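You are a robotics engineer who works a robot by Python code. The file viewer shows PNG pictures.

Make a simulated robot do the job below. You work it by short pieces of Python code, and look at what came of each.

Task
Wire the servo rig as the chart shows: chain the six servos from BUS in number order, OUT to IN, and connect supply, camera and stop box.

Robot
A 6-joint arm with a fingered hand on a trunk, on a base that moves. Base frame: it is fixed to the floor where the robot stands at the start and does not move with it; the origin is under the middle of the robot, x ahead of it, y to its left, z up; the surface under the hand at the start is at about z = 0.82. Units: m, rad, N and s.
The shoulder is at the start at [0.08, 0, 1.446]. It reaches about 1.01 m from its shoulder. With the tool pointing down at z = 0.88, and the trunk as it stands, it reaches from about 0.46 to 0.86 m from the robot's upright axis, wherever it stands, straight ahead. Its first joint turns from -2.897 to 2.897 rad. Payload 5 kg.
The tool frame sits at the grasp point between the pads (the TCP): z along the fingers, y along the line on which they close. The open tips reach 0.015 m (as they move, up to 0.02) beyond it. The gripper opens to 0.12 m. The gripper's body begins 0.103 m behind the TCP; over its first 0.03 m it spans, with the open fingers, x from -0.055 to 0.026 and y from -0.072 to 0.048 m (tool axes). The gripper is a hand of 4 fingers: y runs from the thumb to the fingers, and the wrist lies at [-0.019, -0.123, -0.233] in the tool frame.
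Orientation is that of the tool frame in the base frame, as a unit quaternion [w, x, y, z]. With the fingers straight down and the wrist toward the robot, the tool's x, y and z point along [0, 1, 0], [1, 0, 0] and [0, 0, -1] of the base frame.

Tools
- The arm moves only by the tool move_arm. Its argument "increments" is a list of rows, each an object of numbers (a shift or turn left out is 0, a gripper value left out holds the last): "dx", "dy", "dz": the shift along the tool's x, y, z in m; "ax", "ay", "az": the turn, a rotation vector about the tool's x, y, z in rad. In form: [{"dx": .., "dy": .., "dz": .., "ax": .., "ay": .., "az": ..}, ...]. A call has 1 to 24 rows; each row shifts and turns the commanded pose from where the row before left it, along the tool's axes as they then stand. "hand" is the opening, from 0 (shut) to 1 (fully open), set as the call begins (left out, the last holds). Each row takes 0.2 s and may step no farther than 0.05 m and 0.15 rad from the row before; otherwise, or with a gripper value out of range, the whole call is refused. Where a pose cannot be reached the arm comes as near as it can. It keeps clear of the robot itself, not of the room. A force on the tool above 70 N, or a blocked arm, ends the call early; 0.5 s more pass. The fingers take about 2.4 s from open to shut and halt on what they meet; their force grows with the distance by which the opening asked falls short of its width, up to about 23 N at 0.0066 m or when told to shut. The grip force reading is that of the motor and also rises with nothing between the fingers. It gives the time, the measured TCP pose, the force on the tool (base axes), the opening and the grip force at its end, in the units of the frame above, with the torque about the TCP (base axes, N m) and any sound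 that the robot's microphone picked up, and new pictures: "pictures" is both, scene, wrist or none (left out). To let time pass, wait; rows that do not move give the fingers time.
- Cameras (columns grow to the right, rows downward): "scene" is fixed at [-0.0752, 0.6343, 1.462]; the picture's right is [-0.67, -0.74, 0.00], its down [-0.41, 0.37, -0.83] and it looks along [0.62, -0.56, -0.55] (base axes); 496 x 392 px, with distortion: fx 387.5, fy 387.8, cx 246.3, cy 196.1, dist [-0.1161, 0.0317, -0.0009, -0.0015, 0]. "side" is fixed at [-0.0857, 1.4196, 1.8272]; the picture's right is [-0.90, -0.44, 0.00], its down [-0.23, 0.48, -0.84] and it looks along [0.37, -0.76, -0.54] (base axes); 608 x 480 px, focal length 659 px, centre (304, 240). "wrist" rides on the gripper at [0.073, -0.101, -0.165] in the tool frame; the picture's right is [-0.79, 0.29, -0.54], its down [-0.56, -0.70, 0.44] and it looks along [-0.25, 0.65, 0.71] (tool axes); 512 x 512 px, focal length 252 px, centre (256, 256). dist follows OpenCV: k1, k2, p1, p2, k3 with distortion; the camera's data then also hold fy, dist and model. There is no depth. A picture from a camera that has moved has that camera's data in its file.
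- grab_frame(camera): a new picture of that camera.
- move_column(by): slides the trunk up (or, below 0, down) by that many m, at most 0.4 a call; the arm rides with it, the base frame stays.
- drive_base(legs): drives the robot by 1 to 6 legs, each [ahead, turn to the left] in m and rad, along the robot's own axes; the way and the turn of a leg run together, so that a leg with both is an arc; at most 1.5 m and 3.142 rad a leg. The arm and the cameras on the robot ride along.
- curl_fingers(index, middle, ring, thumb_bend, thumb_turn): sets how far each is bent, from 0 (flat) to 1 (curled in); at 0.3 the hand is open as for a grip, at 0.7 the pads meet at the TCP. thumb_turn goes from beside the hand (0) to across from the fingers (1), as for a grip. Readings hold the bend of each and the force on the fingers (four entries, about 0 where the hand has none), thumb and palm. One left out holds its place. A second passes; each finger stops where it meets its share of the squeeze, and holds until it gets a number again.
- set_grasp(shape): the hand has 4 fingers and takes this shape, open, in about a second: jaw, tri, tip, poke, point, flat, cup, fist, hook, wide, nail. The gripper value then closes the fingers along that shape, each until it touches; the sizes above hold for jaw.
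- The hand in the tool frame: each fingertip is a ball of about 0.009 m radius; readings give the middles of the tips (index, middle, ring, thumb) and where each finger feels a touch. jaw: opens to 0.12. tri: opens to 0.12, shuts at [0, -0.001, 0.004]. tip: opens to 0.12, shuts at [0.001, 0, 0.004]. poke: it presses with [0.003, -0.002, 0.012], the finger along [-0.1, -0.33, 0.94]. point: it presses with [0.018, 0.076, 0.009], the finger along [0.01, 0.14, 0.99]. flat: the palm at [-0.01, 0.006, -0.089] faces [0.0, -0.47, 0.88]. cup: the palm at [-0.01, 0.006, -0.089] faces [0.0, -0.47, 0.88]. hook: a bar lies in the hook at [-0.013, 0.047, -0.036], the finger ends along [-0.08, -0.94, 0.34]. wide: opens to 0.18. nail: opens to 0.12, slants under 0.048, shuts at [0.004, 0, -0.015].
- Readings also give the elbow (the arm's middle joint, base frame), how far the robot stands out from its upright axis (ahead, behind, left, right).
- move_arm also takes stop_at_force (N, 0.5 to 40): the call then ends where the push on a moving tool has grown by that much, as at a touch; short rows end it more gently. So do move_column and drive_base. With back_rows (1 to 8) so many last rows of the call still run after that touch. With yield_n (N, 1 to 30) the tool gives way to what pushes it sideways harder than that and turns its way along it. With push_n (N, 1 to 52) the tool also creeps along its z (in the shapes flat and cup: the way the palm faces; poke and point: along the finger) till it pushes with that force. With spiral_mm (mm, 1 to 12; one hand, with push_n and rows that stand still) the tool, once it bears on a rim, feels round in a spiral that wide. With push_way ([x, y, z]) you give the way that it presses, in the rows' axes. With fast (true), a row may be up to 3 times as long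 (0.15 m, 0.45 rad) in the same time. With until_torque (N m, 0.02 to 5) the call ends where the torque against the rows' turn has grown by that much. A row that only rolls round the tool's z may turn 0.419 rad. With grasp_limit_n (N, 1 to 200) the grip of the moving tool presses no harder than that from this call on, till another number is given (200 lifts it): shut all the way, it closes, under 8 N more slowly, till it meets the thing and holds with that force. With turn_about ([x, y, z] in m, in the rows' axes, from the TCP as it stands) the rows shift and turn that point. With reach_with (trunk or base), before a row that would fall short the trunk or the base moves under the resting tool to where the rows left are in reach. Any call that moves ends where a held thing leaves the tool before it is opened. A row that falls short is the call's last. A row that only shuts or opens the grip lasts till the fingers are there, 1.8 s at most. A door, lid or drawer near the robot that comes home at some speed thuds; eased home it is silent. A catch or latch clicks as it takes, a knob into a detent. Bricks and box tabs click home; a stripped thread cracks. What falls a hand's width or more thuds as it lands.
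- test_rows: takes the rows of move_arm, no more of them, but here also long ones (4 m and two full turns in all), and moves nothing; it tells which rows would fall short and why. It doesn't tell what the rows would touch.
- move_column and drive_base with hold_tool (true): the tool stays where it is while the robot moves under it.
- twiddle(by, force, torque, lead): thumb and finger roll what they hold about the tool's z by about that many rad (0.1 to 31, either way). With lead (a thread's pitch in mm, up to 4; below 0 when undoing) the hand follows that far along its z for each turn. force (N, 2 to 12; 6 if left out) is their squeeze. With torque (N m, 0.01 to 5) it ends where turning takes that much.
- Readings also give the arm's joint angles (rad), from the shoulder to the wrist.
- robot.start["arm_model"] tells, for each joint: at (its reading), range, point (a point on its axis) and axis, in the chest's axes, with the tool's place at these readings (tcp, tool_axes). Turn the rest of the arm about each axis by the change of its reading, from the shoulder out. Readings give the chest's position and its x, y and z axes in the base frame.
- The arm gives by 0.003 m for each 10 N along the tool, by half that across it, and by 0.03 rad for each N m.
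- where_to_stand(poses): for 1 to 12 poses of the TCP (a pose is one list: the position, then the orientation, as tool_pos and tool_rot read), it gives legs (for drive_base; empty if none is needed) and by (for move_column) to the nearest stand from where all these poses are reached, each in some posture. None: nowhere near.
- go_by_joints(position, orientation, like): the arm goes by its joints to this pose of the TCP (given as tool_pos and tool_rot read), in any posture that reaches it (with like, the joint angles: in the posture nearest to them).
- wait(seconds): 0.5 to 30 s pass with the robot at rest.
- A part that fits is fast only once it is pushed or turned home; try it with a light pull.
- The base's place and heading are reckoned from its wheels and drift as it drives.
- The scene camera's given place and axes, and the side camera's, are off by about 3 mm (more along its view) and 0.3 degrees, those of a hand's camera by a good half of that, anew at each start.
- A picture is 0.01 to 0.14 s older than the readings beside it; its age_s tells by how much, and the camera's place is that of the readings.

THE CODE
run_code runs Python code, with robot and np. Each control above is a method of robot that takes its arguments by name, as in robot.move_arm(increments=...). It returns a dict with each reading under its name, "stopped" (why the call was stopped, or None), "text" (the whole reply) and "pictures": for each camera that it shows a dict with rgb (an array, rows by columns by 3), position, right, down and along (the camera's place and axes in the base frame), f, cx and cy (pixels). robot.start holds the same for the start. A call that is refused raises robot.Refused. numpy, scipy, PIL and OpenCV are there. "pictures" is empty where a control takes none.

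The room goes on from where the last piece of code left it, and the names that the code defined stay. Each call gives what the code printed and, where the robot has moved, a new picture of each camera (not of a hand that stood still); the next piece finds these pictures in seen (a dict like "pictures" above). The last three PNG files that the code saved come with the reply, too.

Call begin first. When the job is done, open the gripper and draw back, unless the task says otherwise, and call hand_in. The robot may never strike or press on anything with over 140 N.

Request:
begin()

```text
The code runs in /workdir/runs/start0.
time: 0.0
tool_pos: [0.7144, 0.0164, 1.0467]
tool_rot: [-0.001, 0.707, 0.707, 0.0]
contact_force: [-0.5, -0.5, 0.0]
moment: [-0.01, 0.02, -0.01]
gripper_width: 0.1197
gripper_force: 0.0
shape: jaw
bend: [0.3, 0.3, 0.3, 0.3, 0.97]
finger forces: [0.0, 0.0, 0.0, 0.0, 0.0, 0.1]
fingertips: [[0.0077, 0.0677, 0.0043], [-0.013, 0.0688, 0.0054], [-0.0366, 0.0691, -0.0002], [-0.0002, -0.0684, 0.0023]]
joint angles: [0.007, 0.473, 0.0, 1.763, 0.005, -1.59, -0.005]
elbow: [0.3004, -0.0029, 1.1012]
trunk travel left (down, up): [-0.725, 0.115]
robot x, y, heading: [0.0026, -0.0001, -0.0]
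stands out: [0.806, 0.296, 0.338, 0.338]
chest position: [-0.001, -0.0004, 1.4458]
chest axes: [[1.0, 0.0, -0.0001], [0.0, 1.0, 0.0], [0.0001, 0.0, 1.0]]
at 0 s; pictures: scene, wrist, side
```

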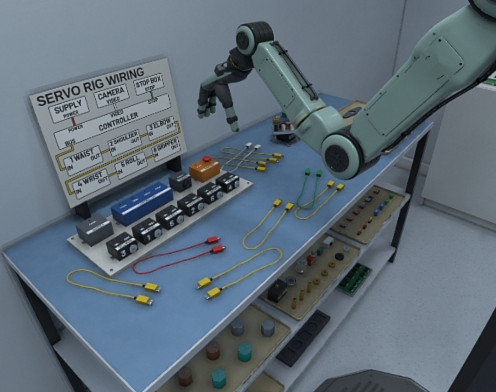

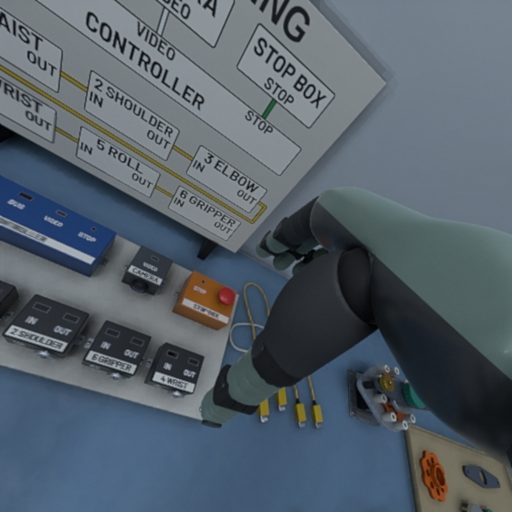

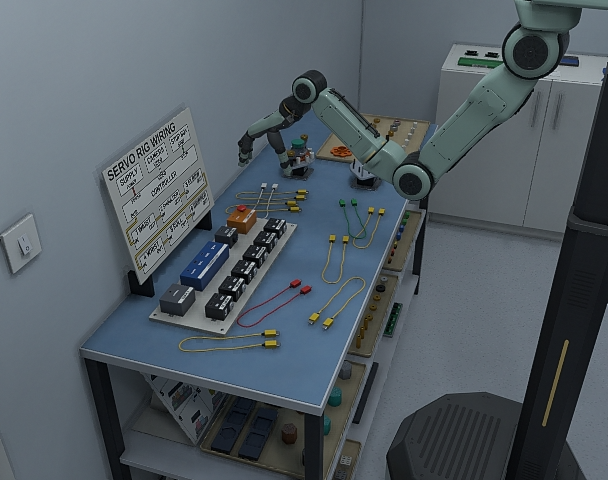

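```python
import cv2, os
from PIL import Image
print(robot.start.keys())
print(robot.start['arm_model'])
for k,p in robot.start['pictures'].items():
    print(k,{a:b for a,b in p.items() if a!='rgb'})
def save(rgb,name,s=2,crop=None):
    im=rgb
    if crop is not None:
        x0,y0,x1,y1=crop; im=rgb[y0:y1,x0:x1]
    im=cv2.resize(np.ascontiguousarray(im),None,fx=s,fy=s,interpolation=cv2.INTER_CUBIC)
    Image.fromarray(im).save(name)
P=robot.start['pictures']
save(P['scene']['rgb'],'a.png',4,(20,50,380,340))
save(P['side']['rgb'],'b.png',4,(90,100,420,380))
save(P['wrist']['rgb'],'c.png',2)
```

```text
dict_keys(['stopped', 'text', 'time', 'tool_pos', 'tool_rot', 'contact_force', 'moment', 'gripper_width', 'gripper_force', 'shape', 'bend', 'finger forces', 'fingertips', 'joint angles', 'elbow', 'trunk travel left (down, up)', 'robot x, y, heading', 'stands out', 'chest position', 'chest axes', 'pictures', 'arm_model'])
{'at': [0.0075, 0.47368, 0.0, 1.76226, 0.00454, -1.59017, -0.00593], 'range': [[-2.86234, 2.86234], [-1.15192, 2.16421], [0.0, 0.0], [0.03491, 2.56563], [-2.86234, 2.86234], [-2.00713, 2.00713], [-3.00197, 3.00197]], 'point': [[0.0799, 0.0, 0.1051], [0.0799, 0.0, 0.0001], [0.1356, -0.0004, -0.1086], [0.3, -0.0017, -0.3445], [0.4095, -0.0025, -0.3079], [0.5913, -0.0039, -0.1652], [0.6335, -0.0039, -0.2211]], 'axis': [[0.0001, 0.0, -1.0], [-0.0076, -1.0, 0.0], [0.0, 0.0, 0.0], [-0.0076, -1.0, 0.0], [0.7867, -0.006, 0.6173], [-0.0048, -1.0, -0.0036], [0.6019, 0.0, -0.7985]], 'slides': [False, False, False, False, False, False, False], 'tcp': [0.7143, 0.0155, -0.3982], 'tool_axes': [[0.0, 1.0, -0.0001], [1.0, 0.0, 0.0002], [0.0002, -0.0001, -1.0]]}
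scene {'position': array([-0.0752,  0.6343,  1.462 ]), 'right': array([-0.6734, -0.7393,  0.    ]), 'down': array([-0.4097,  0.3732, -0.8324]), 'along': array([ 0.6154, -0.5606, -0.5541]), 'f': 387.5, 'cx': 246.3, 'cy': 196.1, 'fy': 387.8, 'dist': array([-0.1161,  0.0317, -0.0009, -0.0015,  0.    ]), 'model': 'radial', 'age_s': 0.067}
wrist {'position': array([0.6138, 0.0884, 1.2116]), 'right': array([ 0.2877, -0.7896,  0.542 ]), 'down': array([-0.7006, -0.5593, -0.4431]), 'along': array([ 0.653 , -0.2523, -0.7141]), 'f': 252.1, 'cx': 256.0, 'cy': 256.0, 'age_s': 0.032}
side {'position': array([-0.0857,  1.4196,  1.8272]), 'right': array([-0.8991, -0.4378,  0.    ]), 'down': array([-0.2347,  0.4819, -0.8442]), 'along': array([ 0.3696, -0.759 , -0.536 ]), 'f': 659.4, 'cx': 304.0, 'cy': 240.0, 'age_s': 0.104}
at 0 s; pictures: a.png, b.png, c.png
```

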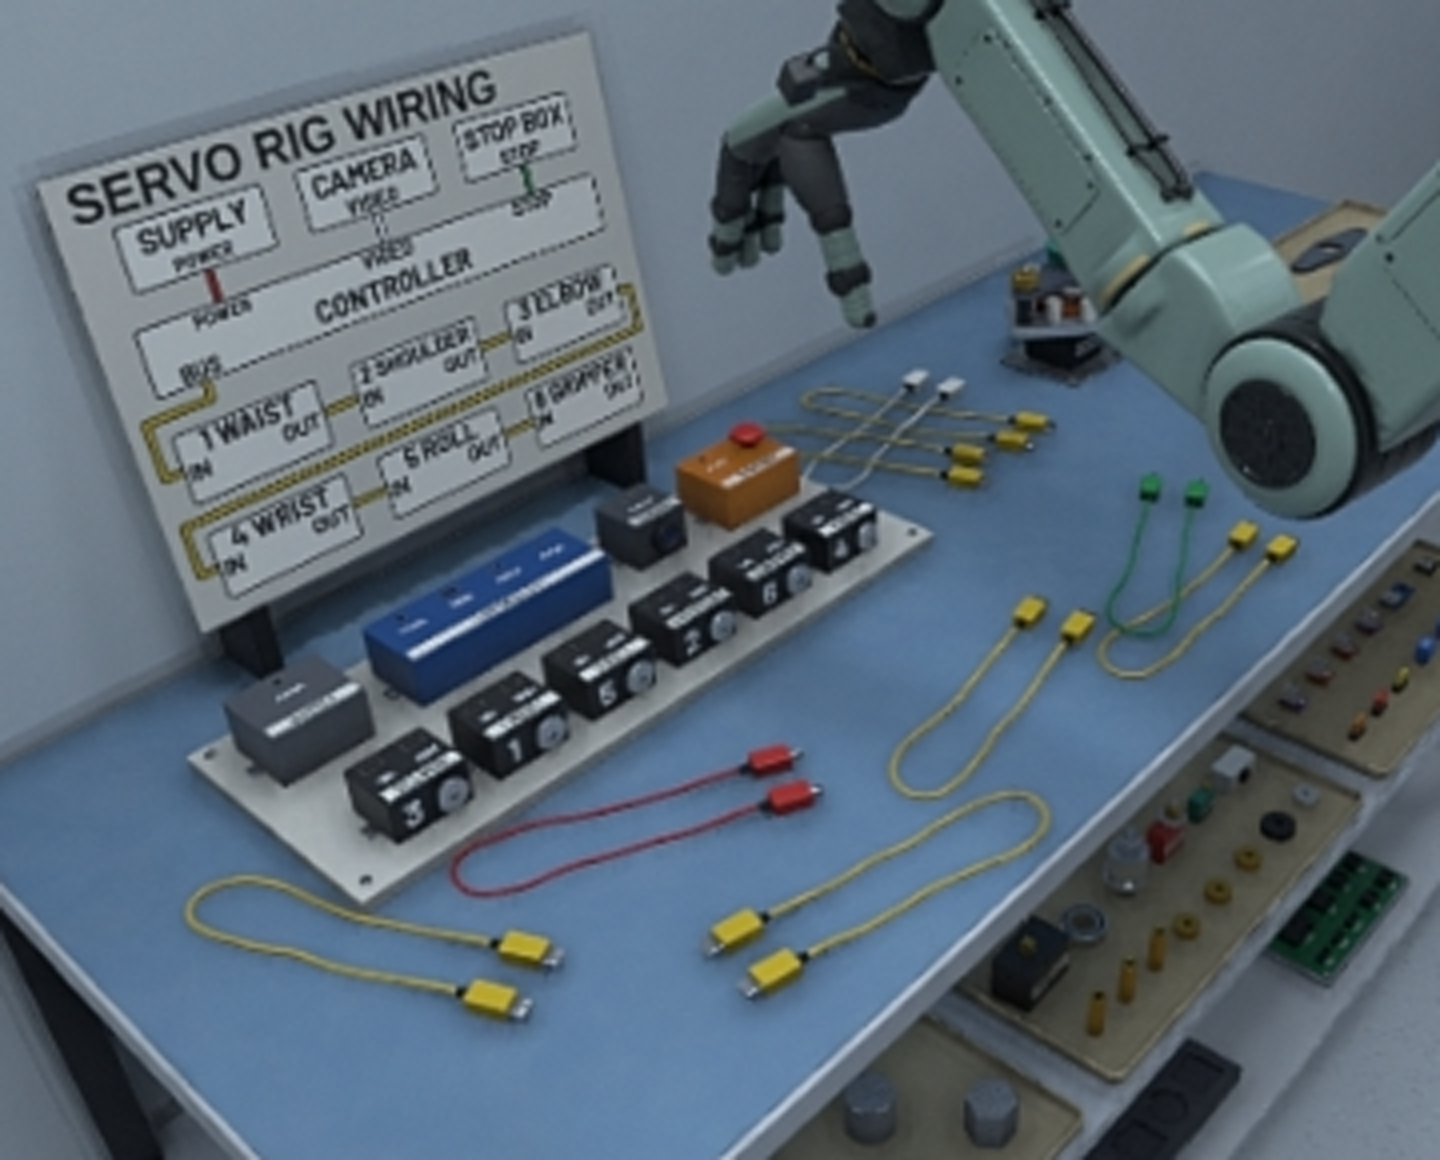

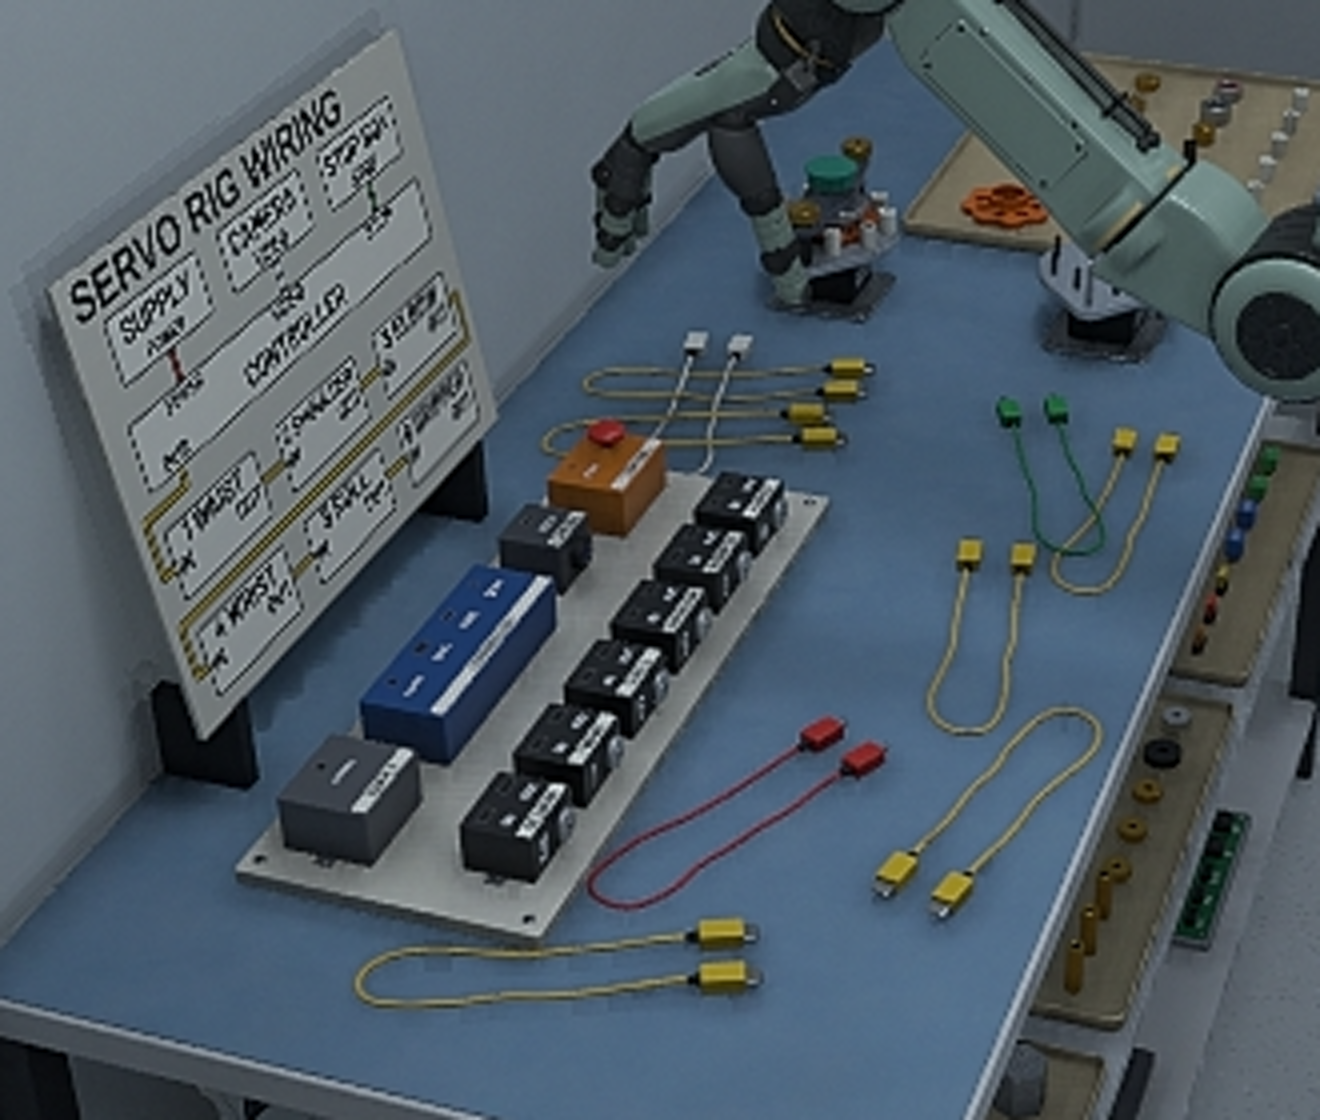

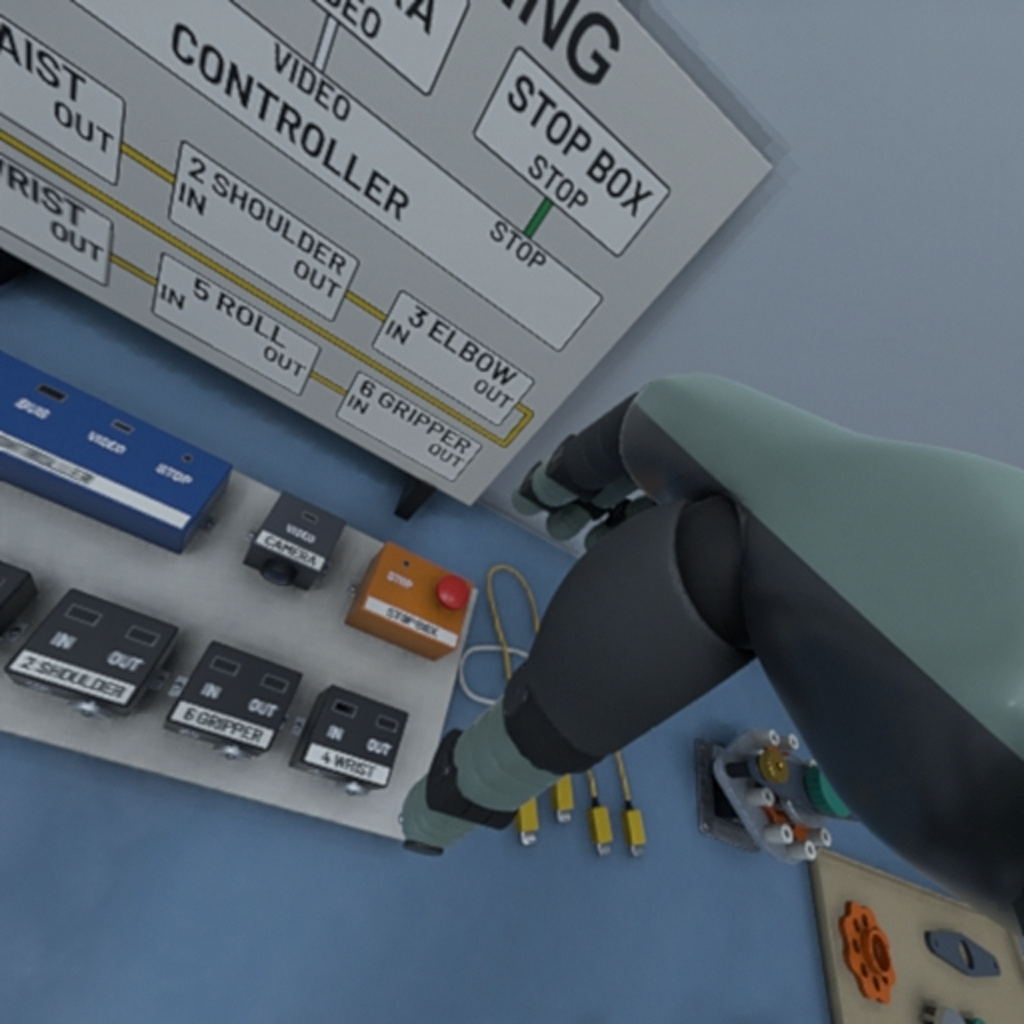

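```python
import time
from scipy.spatial.transform import Rotation as Rot
np.set_printoptions(precision=4,suppress=True,linewidth=160)
def proj(p,X):
    X=np.asarray(X,float); d=X-p['position']
    x=d@p['right']; y=d@p['down']; z=d@p['along']
    z=np.where(z<1e-4,1e-4,z)
    x=x/z;y=y/z
    if 'dist' in p and p['dist'] is not None:
        k1,k2,p1,p2,k3=p['dist']; r2=x*x+y*y
        rr=1+k1*r2+k2*r2**2+k3*r2**3
        x,y=x*rr+2*p1*x*y+p2*(r2+2*x*x), y*rr+p1*(r2+2*y*y)+2*p2*x*y
    return np.stack([p['f']*x+p['cx'],p.get('fy',p['f'])*y+p['cy']],-1)
def ray(p,u,v):
    x=(u-p['cx'])/p['f']; y=(v-p['cy'])/p.get('fy',p['f'])
    if 'dist' in p and p['dist'] is not None:
        K=np.array([[p['f'],0,p['cx']],[0,p['fy'],p['cy']],[0,0,1]])
        x,y=cv2.undistortPoints(np.array([[[u,v]]],float),K,np.array(p['dist']))[0,0]
    d=x*p['right']+y*p['down']+p['along']
    return d/np.linalg.norm(d)
def onz(p,u,v,z):
    d=ray(p,u,v); return p['position']+d*(z-p['position'][2])/d[2]
def tri(obs):
    A=np.zeros((3,3));b=np.zeros(3)
    for p,u,v in obs:
        d=ray(p,u,v);M=np.eye(3)-np.outer(d,d);A+=M;b+=M@p['position']
    X=np.linalg.solve(A,b)
    return X,[np.round(proj(p,X)-[u,v],2) for p,u,v in obs]
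def ortho(p,x0,x1,y0,y1,z,res=0.001,grid=0.05,name=None,gain=1.0):
    # picture: up = +x, left = +y
    xs=np.arange(x1,x0,-res); ys=np.arange(y1,y0,-res)
    Y,X=np.meshgrid(ys,xs)
    uv=proj(p,np.stack([X,Y,np.full_like(X,z)],-1)).astype(np.float32)
    im=cv2.remap(p['rgb'],uv[...,0],uv[...,1],cv2.INTER_CUBIC)
    if gain!=1: im=np.clip(im.astype(float)*gain,0,255).astype(np.uint8)
    if grid:
        ov=im.copy()
        for gx in np.arange(np.ceil(x0/grid)*grid,x1,grid):
            r=int(round((x1-gx)/res)); cv2.line(ov,(0,r),(im.shape[1],r),(255,255,255),1)
        for gy in np.arange(np.ceil(y0/grid)*grid,y1,grid):
            c=int(round((y1-gy)/res)); cv2.line(ov,(c,0),(c,im.shape[0]),(255,255,255),1)
        im=cv2.addWeighted(im,0.8,ov,0.2,0)
        for gx in np.arange(np.ceil(x0/grid)*grid,x1,grid):
            r=int(round((x1-gx)/res)); cv2.putText(im,'%.3f'%gx,(2,r-2),0,0.4,(255,255,0),1)
        for gy in np.arange(np.ceil(y0/grid)*grid,y1,grid):
            c=int(round((y1-gy)/res)); cv2.putText(im,'%.3f'%gy,(c+2,12),0,0.4,(255,255,0),1)
    if name: Image.fromarray(im).save(name)
    return im
ortho(P['scene'],0.3,1.0,-0.5,0.65,0.82,0.0008,name='a.png',gain=1.3)
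ortho(P['side'],0.3,1.0,-0.5,0.65,0.82,0.0008,name='b.png',gain=1.3)
ortho(P['wrist'],0.3,1.0,-0.5,0.65,0.82,0.0008,name='c.png',gain=1.3)
print(robot.start['text'])
print([m for m in dir(robot) if not m.startswith('_')])
```

```text
time: 0.0
tool_pos: [0.7144, 0.0164, 1.0467]
tool_rot: [-0.001, 0.707, 0.707, 0.0]
contact_force: [-0.5, -0.5, 0.0]
moment: [-0.01, 0.02, -0.01]
gripper_width: 0.1197
gripper_force: 0.0
shape: jaw
bend: [0.3, 0.3, 0.3, 0.3, 0.97]
finger forces: [0.0, 0.0, 0.0, 0.0, 0.0, 0.1]
fingertips: [[0.0077, 0.0677, 0.0043], [-0.013, 0.0688, 0.0054], [-0.0366, 0.0691, -0.0002], [-0.0002, -0.0684, 0.0023]]
joint angles: [0.007, 0.473, 0.0, 1.763, 0.005, -1.59, -0.005]
elbow: [0.3004, -0.0029, 1.1012]
trunk travel left (down, up): [-0.725, 0.115]
robot x, y, heading: [0.0026, -0.0001, -0.0]
stands out: [0.806, 0.296, 0.338, 0.338]
chest position: [-0.001, -0.0004, 1.4458]
chest axes: [[1.0, 0.0, -0.0001], [0.0, 1.0, 0.0], [0.0001, 0.0, 1.0]]
['Refused', 'start']
at 0 s; pictures: a.png, b.png, c.png
```

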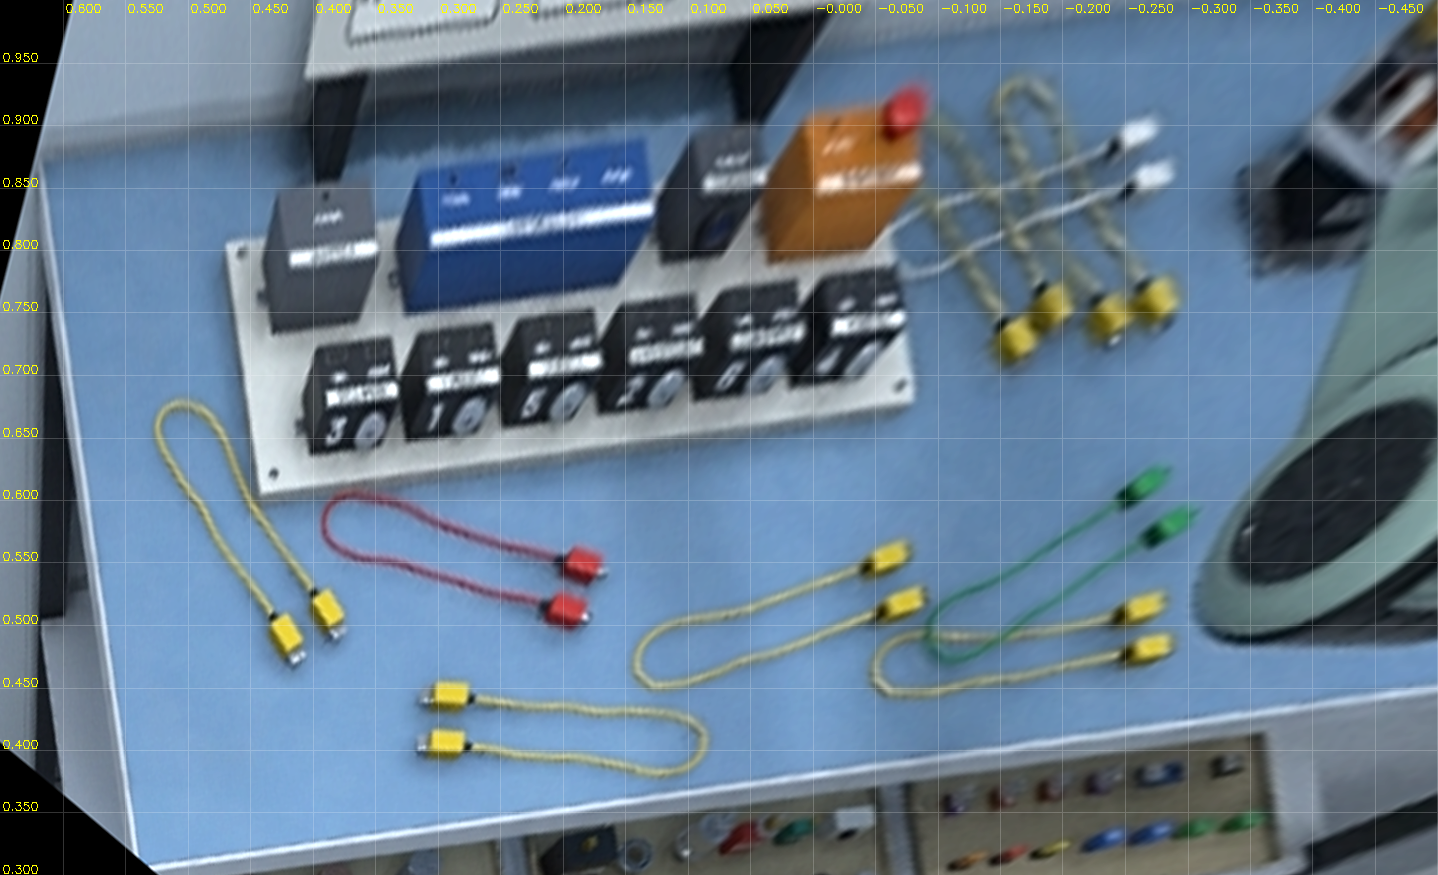

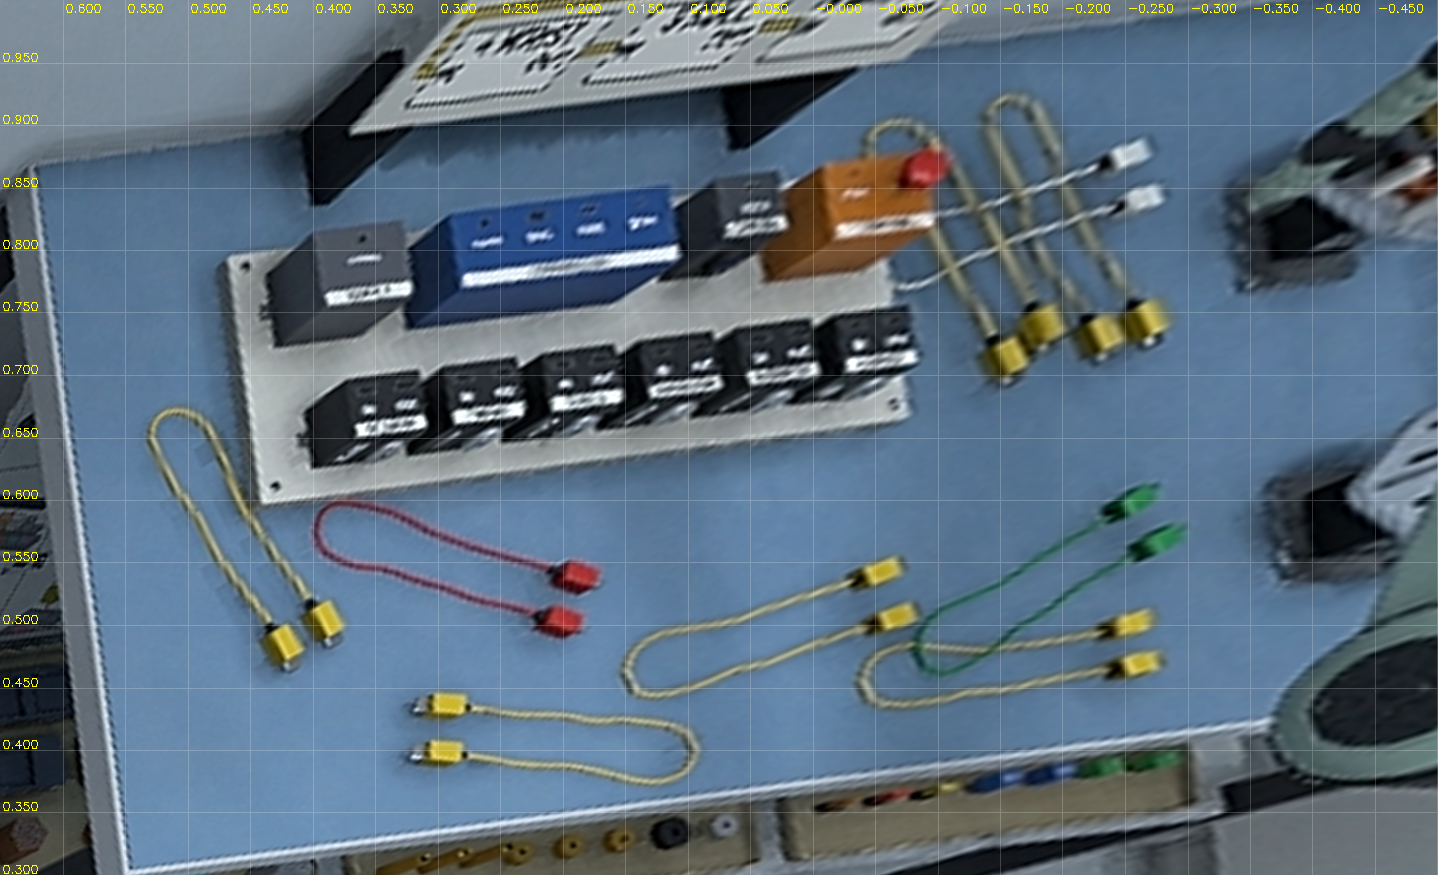

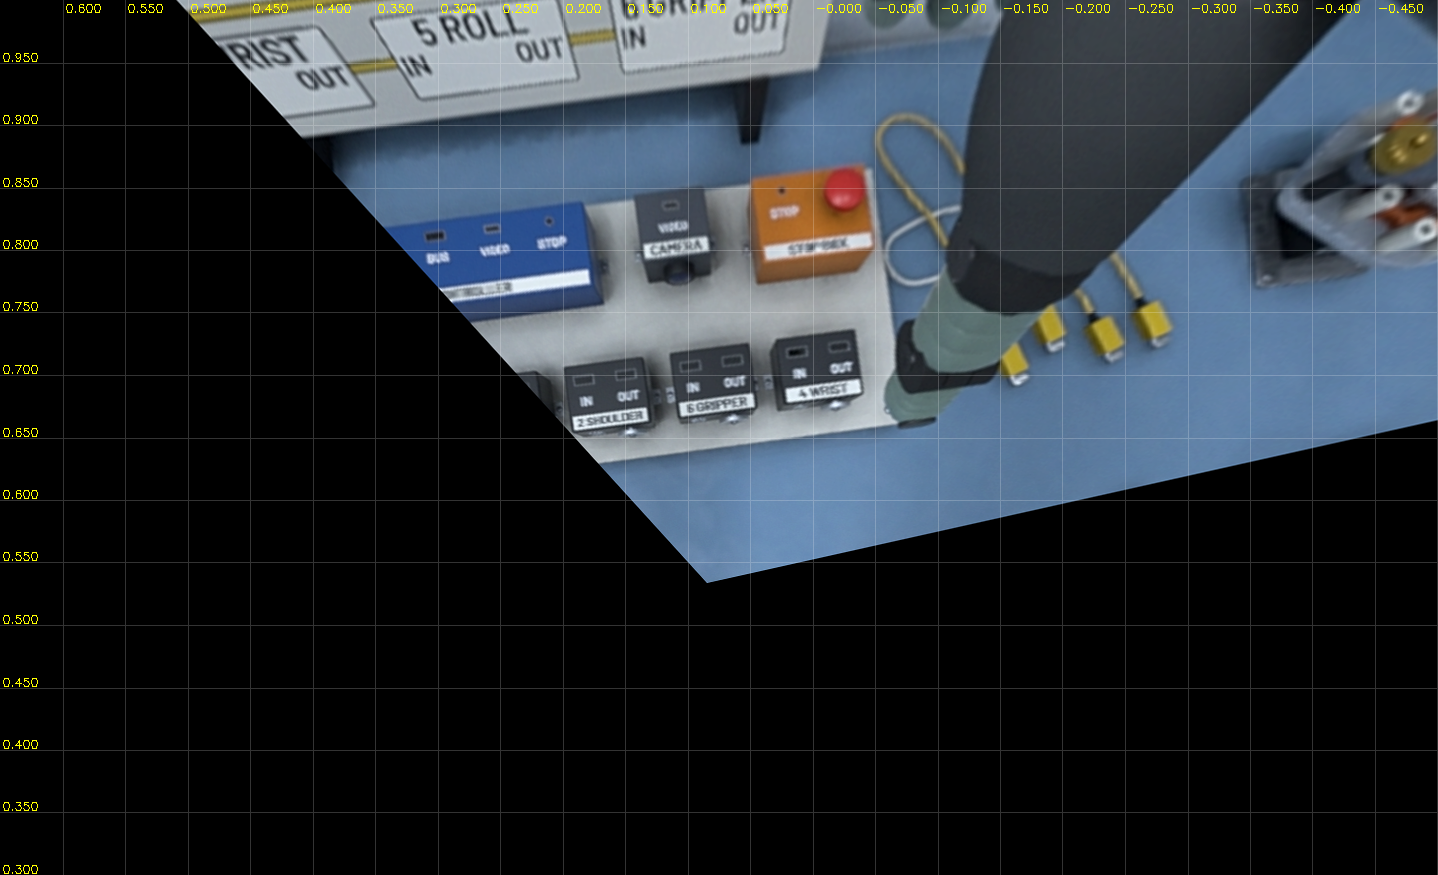

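```python
lib = r'''
import numpy as np, cv2, time
from PIL import Image
from scipy.spatial.transform import Rotation as Rot
from scipy.optimize import least_squares
AM=robot.start['arm_model']
JI=[0,1,3,4,5,6]
def q2R(q): return Rot.from_quat([q[1],q[2],q[3],q[0]]).as_matrix()
def R2q(R):
    x,y,z,w=Rot.from_matrix(R).as_quat(); return [float(w),float(x),float(y),float(z)]
def rv(v): return Rot.from_rotvec(np.asarray(v,float)).as_matrix()
def unit(v): v=np.asarray(v,float); return v/np.linalg.norm(v)
_ax=[unit(AM['axis'][i]) if i!=2 else np.zeros(3) for i in range(7)]
_pt=np.array(AM['point']); _at=np.array(AM['at']); _rg=np.array(AM['range'])
def fk(q,chest=None,pts=False):
    R=np.eye(3);t=np.zeros(3);out=[]
    for i in range(7):
        out.append(R@_pt[i]+t)
        if i==2: continue
        Ri=rv(_ax[i]*(q[i]-_at[i])); ti=_pt[i]-Ri@_pt[i]
        t=R@ti+t; R=R@Ri
    p=R@np.array(AM['tcp'])+t; Rt=R@np.array(AM['tool_axes']).T
    if chest is None: chest=CH()
    cp,cR=chest
    if pts: return cp+cR@p,cR@Rt,np.array([cp+cR@o for o in out])
    return cp+cR@p,cR@Rt
def CH(): return np.array(S['chest position']),np.array(S['chest axes']).T
def ik(p,R,q0=None,chest=None):
    if q0 is None: q0=S['joint angles']
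    q0=np.array(q0,float)
    if chest is None: chest=CH()
    def f(x):
        q=np.zeros(7);q[JI]=x
        pp,RR=fk(q,chest)
        return np.r_[pp-p,0.3*Rot.from_matrix(RR@R.T).as_rotvec()]
    x0=np.clip(q0[JI],_rg[JI,0]+1e-3,_rg[JI,1]-1e-3)
    r=least_squares(f,x0,bounds=(_rg[JI,0],_rg[JI,1]),max_nfev=60)
    q=np.zeros(7);q[JI]=r.x
    return q,float(np.linalg.norm(r.fun))
def upd(r):
    global S
    S=r; return r
def pose(): return np.array(S['tool_pos'],float),q2R(S['tool_rot'])
def brief(r=None):
    r=r or S
    print('t',r['time'],'pos',r['tool_pos'],'F',r['contact_force'],'M',r['moment'],'w',r['gripper_width'],'gf',r['gripper_force'],'ff',r['finger forces'],'q',r['joint angles'],'stop',r['stopped'])
def rows_between(p0,R0,p1,R1,step=0.04,astep=0.12,n=None):
    w=Rot.from_matrix(R0.T@R1).as_rotvec()
    if n is None: n=int(max(1,np.ceil(np.linalg.norm(p1-p0)/step),np.ceil(np.linalg.norm(w)/astep)))
    rows=[]
    for i in range(n):
        Ri=R0@rv(w*i/n); d=Ri.T@(p1-p0)/n
        rows.append(dict(dx=float(d[0]),dy=float(d[1]),dz=float(d[2]),ax=float(w[0]/n),ay=float(w[1]/n),az=float(w[2]/n)))
    return rows
def go(p=None,R=None,step=0.04,astep=0.12,fix=0,verbose=False,**kw):
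    p0,R0=pose()
    p=p0 if p is None else np.array(p,float); R=R0 if R is None else R
    rows=rows_between(p0,R0,p,R,step,astep)
    for i in range(0,len(rows),24):
        r=upd(robot.move_arm(increments=rows[i:i+24],**kw))
        if r['stopped']:
            print('STOPPED',r['stopped']); return r
    for k in range(fix):
        p0,R0=pose()
        if np.linalg.norm(p0-p)<0.0003 and np.linalg.norm(Rot.from_matrix(R0.T@R).as_rotvec())<0.004: break
        r=upd(robot.move_arm(increments=rows_between(p0,R0,p,R,step,astep)))
    p0,R0=pose()
    e=np.linalg.norm(p0-p); ea=np.linalg.norm(Rot.from_matrix(R0.T@R).as_rotvec())
    if e>0.004 or ea>0.03 or verbose: print('go err %.4f %.3f'%(e,ea))
    return r
def grab(c='wrist'):
    r=robot.grab_frame(camera=c); return r['pictures'][c]
R_DOWN=np.array([[0,1,0],[1,0,0],[0,0,-1.]]).T
def Rz(a): return rv([0,0,a])
'''
exec(lib); S=robot.start
print(S['tool_pos'],S['tool_rot'],fk(S['joint angles']))
r=upd(robot.set_grasp(shape='tip')); print(r['text'])
A=grab('scene');B=grab('side');W=grab('wrist')
r=upd(robot.move_arm(increments=[{}]*12,hand=0.15)); print(r['text'])
A2=grab('scene');B2=grab('side');W2=grab('wrist')
save(np.hstack([A['rgb'][10:150,170:310],A2['rgb'][10:150,170:310],B['rgb'][60:200,210:350],B2['rgb'][60:200,210:350]]),'a.png',3)
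save(np.hstack([W['rgb'],W2['rgb']]),'b.png',1.5)
```

```text
[0.7144, 0.0164, 1.0467] [-0.001, 0.707, 0.707, 0.0] (array([0.7131, 0.0156, 1.0474]), array([[-0.    ,  1.    ,  0.0003],
       [ 1.    ,  0.    ,  0.0008],
       [ 0.0008,  0.0003, -1.    ]]))
time: 0.9
tool_pos: [0.7143, 0.0163, 1.0469]
tool_rot: [-0.001, 0.707, 0.707, 0.0]
contact_force: [0.1, -0.1, 0.0]
moment: [0.05, 0.01, -0.01]
gripper_width: 0.1158
gripper_force: 0.1
shape: tip
bend: [0.32, 0.9, 0.94, 0.3, 0.97]
finger forces: [0.1, 0.0, 0.0, 0.0, 0.1, 0.0]
fingertips: [[0.0004, 0.0643, 0.0053], [-0.0119, -0.0041, -0.0495], [-0.0334, -0.0081, -0.0635], [-0.0006, -0.0696, 0.0023]]
joint angles: [0.007, 0.473, 0.0, 1.763, 0.003, -1.59, -0.005]
elbow: [0.3004, -0.0029, 1.1012]
trunk travel left (down, up): [-0.725, 0.115]
robot x, y, heading: [0.0026, -0.0001, -0.0]
stands out: [0.791, 0.296, 0.338, 0.338]
chest position: [-0.0011, -0.0004, 1.4458]
chest axes: [[1.0, 0.0, 0.0], [0.0, 1.0, 0.0], [0.0, 0.0, 1.0]]
time: 5.2
tool_pos: [0.7144, 0.0163, 1.0467]
tool_rot: [-0.001, 0.707, 0.707, 0.0]
contact_force: [1.2, 0.5, -0.3]
mean force: [0.03, -0.06, 0.07]
moment: [0.01, 0.01, -0.01]
gripper_width: 0.0186
gripper_force: 0.1
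shape: tip
bend: [0.63, 0.93, 0.95, 0.64, 1.0]
finger forces: [0.0, 0.0, 0.0, 0.1, 0.1, 0.0]
fingertips: [[0.002, 0.0182, 0.0048], [-0.0106, -0.004, -0.0547], [-0.0332, -0.0085, -0.0651], [-0.0001, -0.0188, 0.0022]]
joint angles: [0.007, 0.473, 0.0, 1.763, 0.005, -1.59, -0.005]
elbow: [0.3004, -0.0029, 1.1012]
joints allow a turn about the tool's z of: [1.396, -1.92]
trunk travel left (down, up): [-0.725, 0.115]
robot x, y, heading: [0.0026, -0.0001, -0.0]
stands out: [0.765, 0.296, 0.338, 0.338]
chest position: [-0.001, -0.0004, 1.4458]
chest axes: [[1.0, 0.0, -0.0001], [0.0, 1.0, 0.0], [0.0001, 0.0, 1.0]]
at 5 s; pictures: scene, wrist, side, a.png, b.png
```

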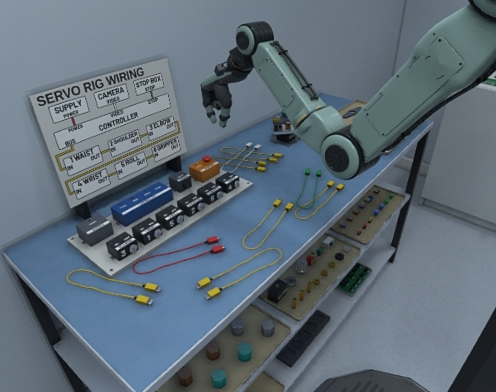

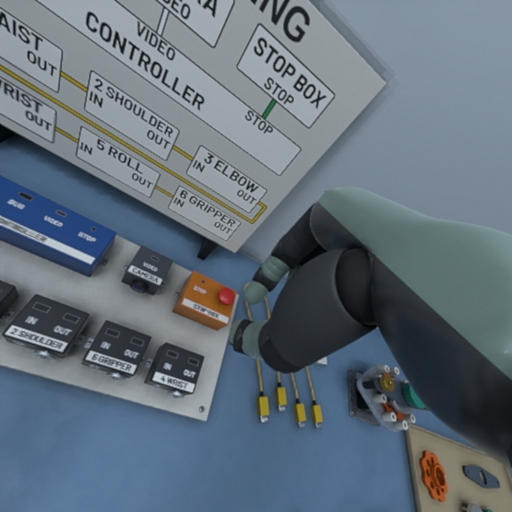

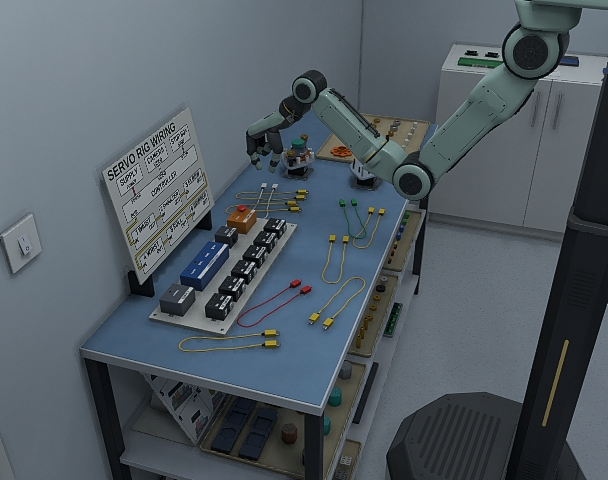

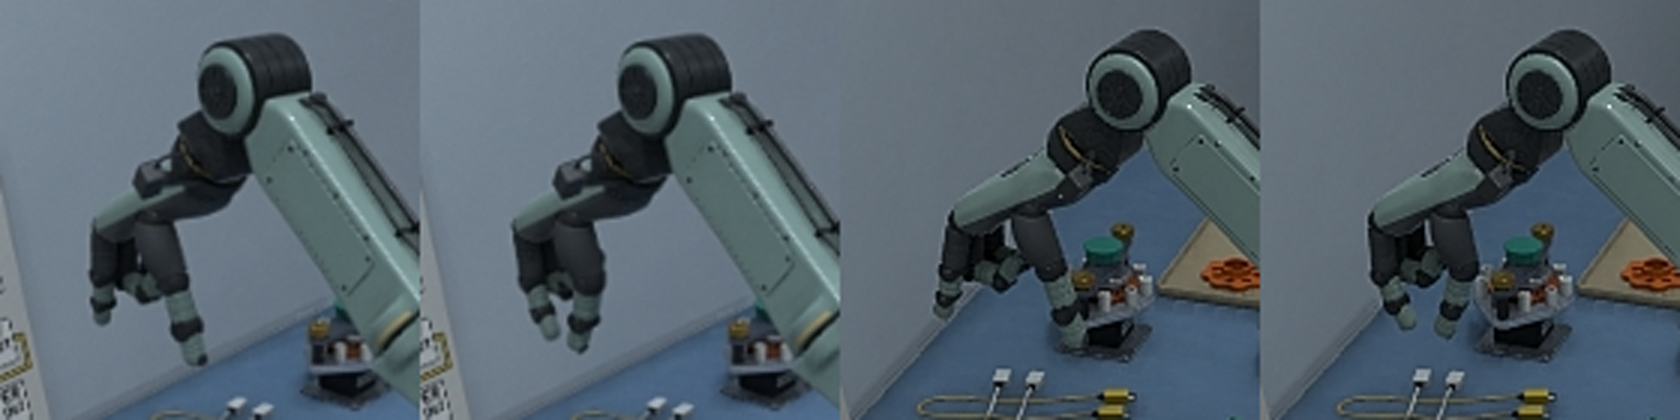

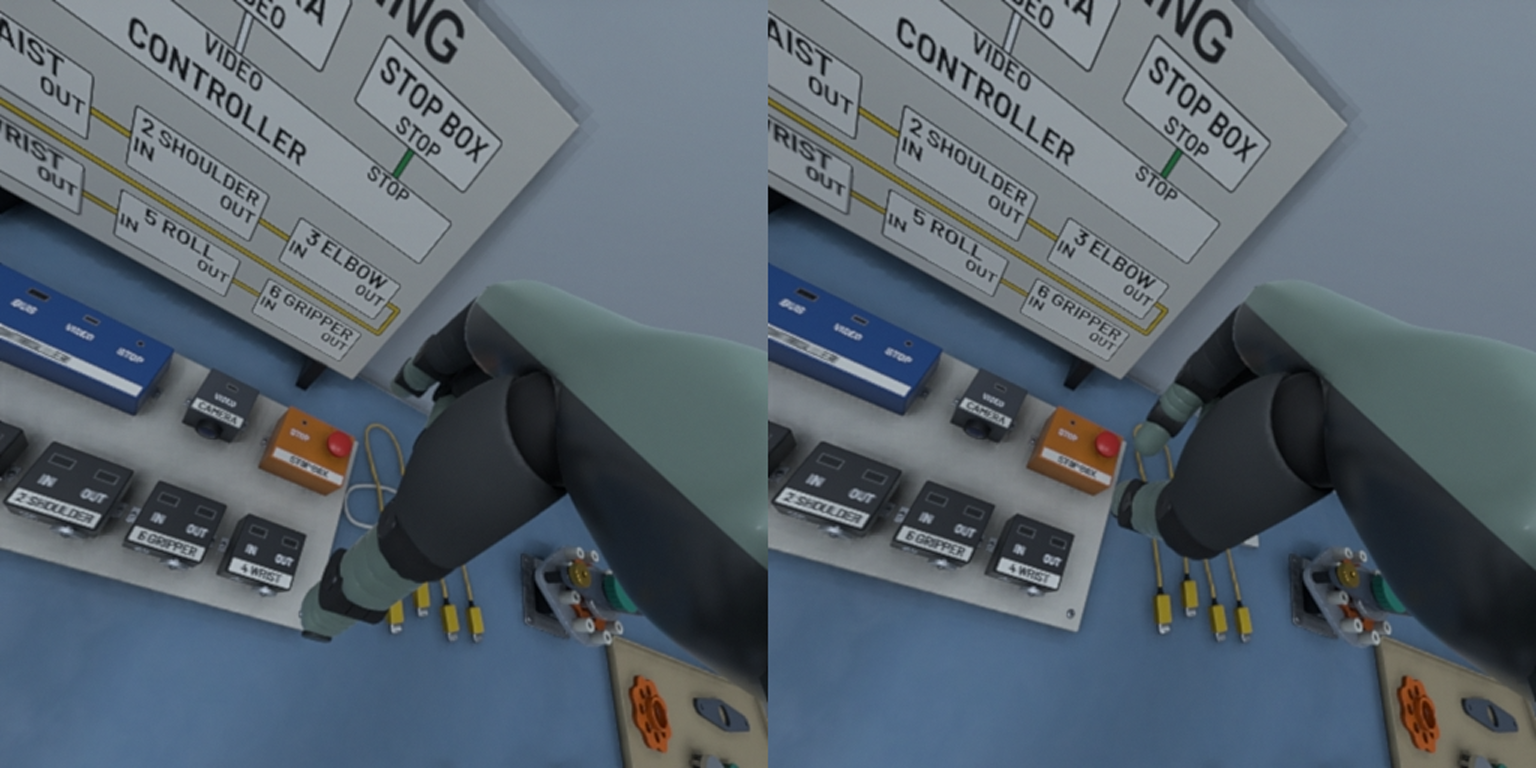

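```python
VIEWS=[]
def snap(tag=None):
    w=grab('wrist'); w['tag']=tag; w['tool']=pose(); VIEWS.append(w); return w
th=np.radians(7.3)
U=np.array([np.cos(th),np.sin(th),0]);V=np.array([-np.sin(th),np.cos(th),0]);Z=np.array([0,0,1.])
R0=Rz(th)@R_DOWN
for p in [(0.70,0.02,0.96),(0.70,-0.10,0.95),(0.69,0.10,0.95),(0.68,0.20,0.95),(0.67,0.28,0.95)]:
    q,e=ik(np.array(p),R0); print(q,e)
for p in [(0.72,-0.10,0.95),(0.72,0.0,0.95),(0.71,0.10,0.95),(0.70,0.20,0.95),(0.69,0.28,0.95)]:
    go(p,R0,verbose=True); brief(); snap('survey')
save(VIEWS[2]['rgb'],'a.png',2); save(VIEWS[4]['rgb'],'b.png',2)
```

```text
[ 0.0287  0.3598  0.      1.6659  0.0954 -1.3867 -0.1426] 1.1339579637207517e-11
[ 0.2618  0.3933  0.      1.5825  0.2352 -1.3726 -0.3637] 7.663190025844049e-09
[-0.1326  0.3382  0.      1.6684 -0.0031 -1.3609  0.0048] 1.0580248594842403e-10
[-0.3311  0.3694  0.      1.6201 -0.1248 -1.3555  0.1903] 9.117427318493641e-15
[-0.4801  0.4231  0.      1.5349 -0.2147 -1.3475  0.3341] 9.413758065397729e-11
go err 0.0008 0.003
t 6.6 pos [0.7196, -0.0996, 0.9505] F [0.1, 0.2, 0.2] M [-0.02, -0.02, -0.02] w 0.0186 gf 0.0 ff [0.1, 0.0, 0.1, 0.0, 0.0, 0.0] q [0.255, 0.438, 0.0, 1.513, 0.236, -1.347, -0.365] stop None
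go err 0.0029 0.002
t 7.8 pos [0.7216, -0.0022, 0.9511] F [0.5, 0.0, 0.1] M [-0.01, -0.01, 0.03] w 0.0186 gf 0.0 ff [0.0, 0.0, 0.0, 0.0, 0.0, 0.0] q [0.07, 0.405, 0.0, 1.567, 0.12, -1.337, -0.188] stop None
go err 0.0009 0.002
t 8.9 pos [0.7097, 0.0992, 0.9504] F [0.0, 0.4, 0.8] M [0.0, 0.01, -0.01] w 0.0186 gf 0.0 ff [0.0, 0.0, 0.0, 0.0, 0.1, 0.0] q [-0.126, 0.379, 0.0, 1.604, 0.0, -1.337, -0.003] stop None
go err 0.0024 0.002
t 10.1 pos [0.6999, 0.2006, 0.9477] F [0.6, 0.2, 0.5] M [0.01, 0.0, 0.01] w 0.0186 gf 0.1 ff [0.1, 0.0, 0.1, 0.1, 0.0, 0.0] q [-0.321, 0.412, 0.0, 1.548, -0.12, -1.325, 0.183] stop None
go err 0.0017 0.001
t 11.1 pos [0.6903, 0.2816, 0.9503] F [-0.2, -0.1, -0.1] M [-0.01, 0.03, -0.03] w 0.0186 gf 0.0 ff [0.1, 0.0, 0.0, 0.1, 0.0, 0.0] q [-0.466, 0.464, 0.0, 1.47, -0.209, -1.323, 0.325] stop None
at 11 s; pictures: scene, wrist, side, a.png, b.png
```

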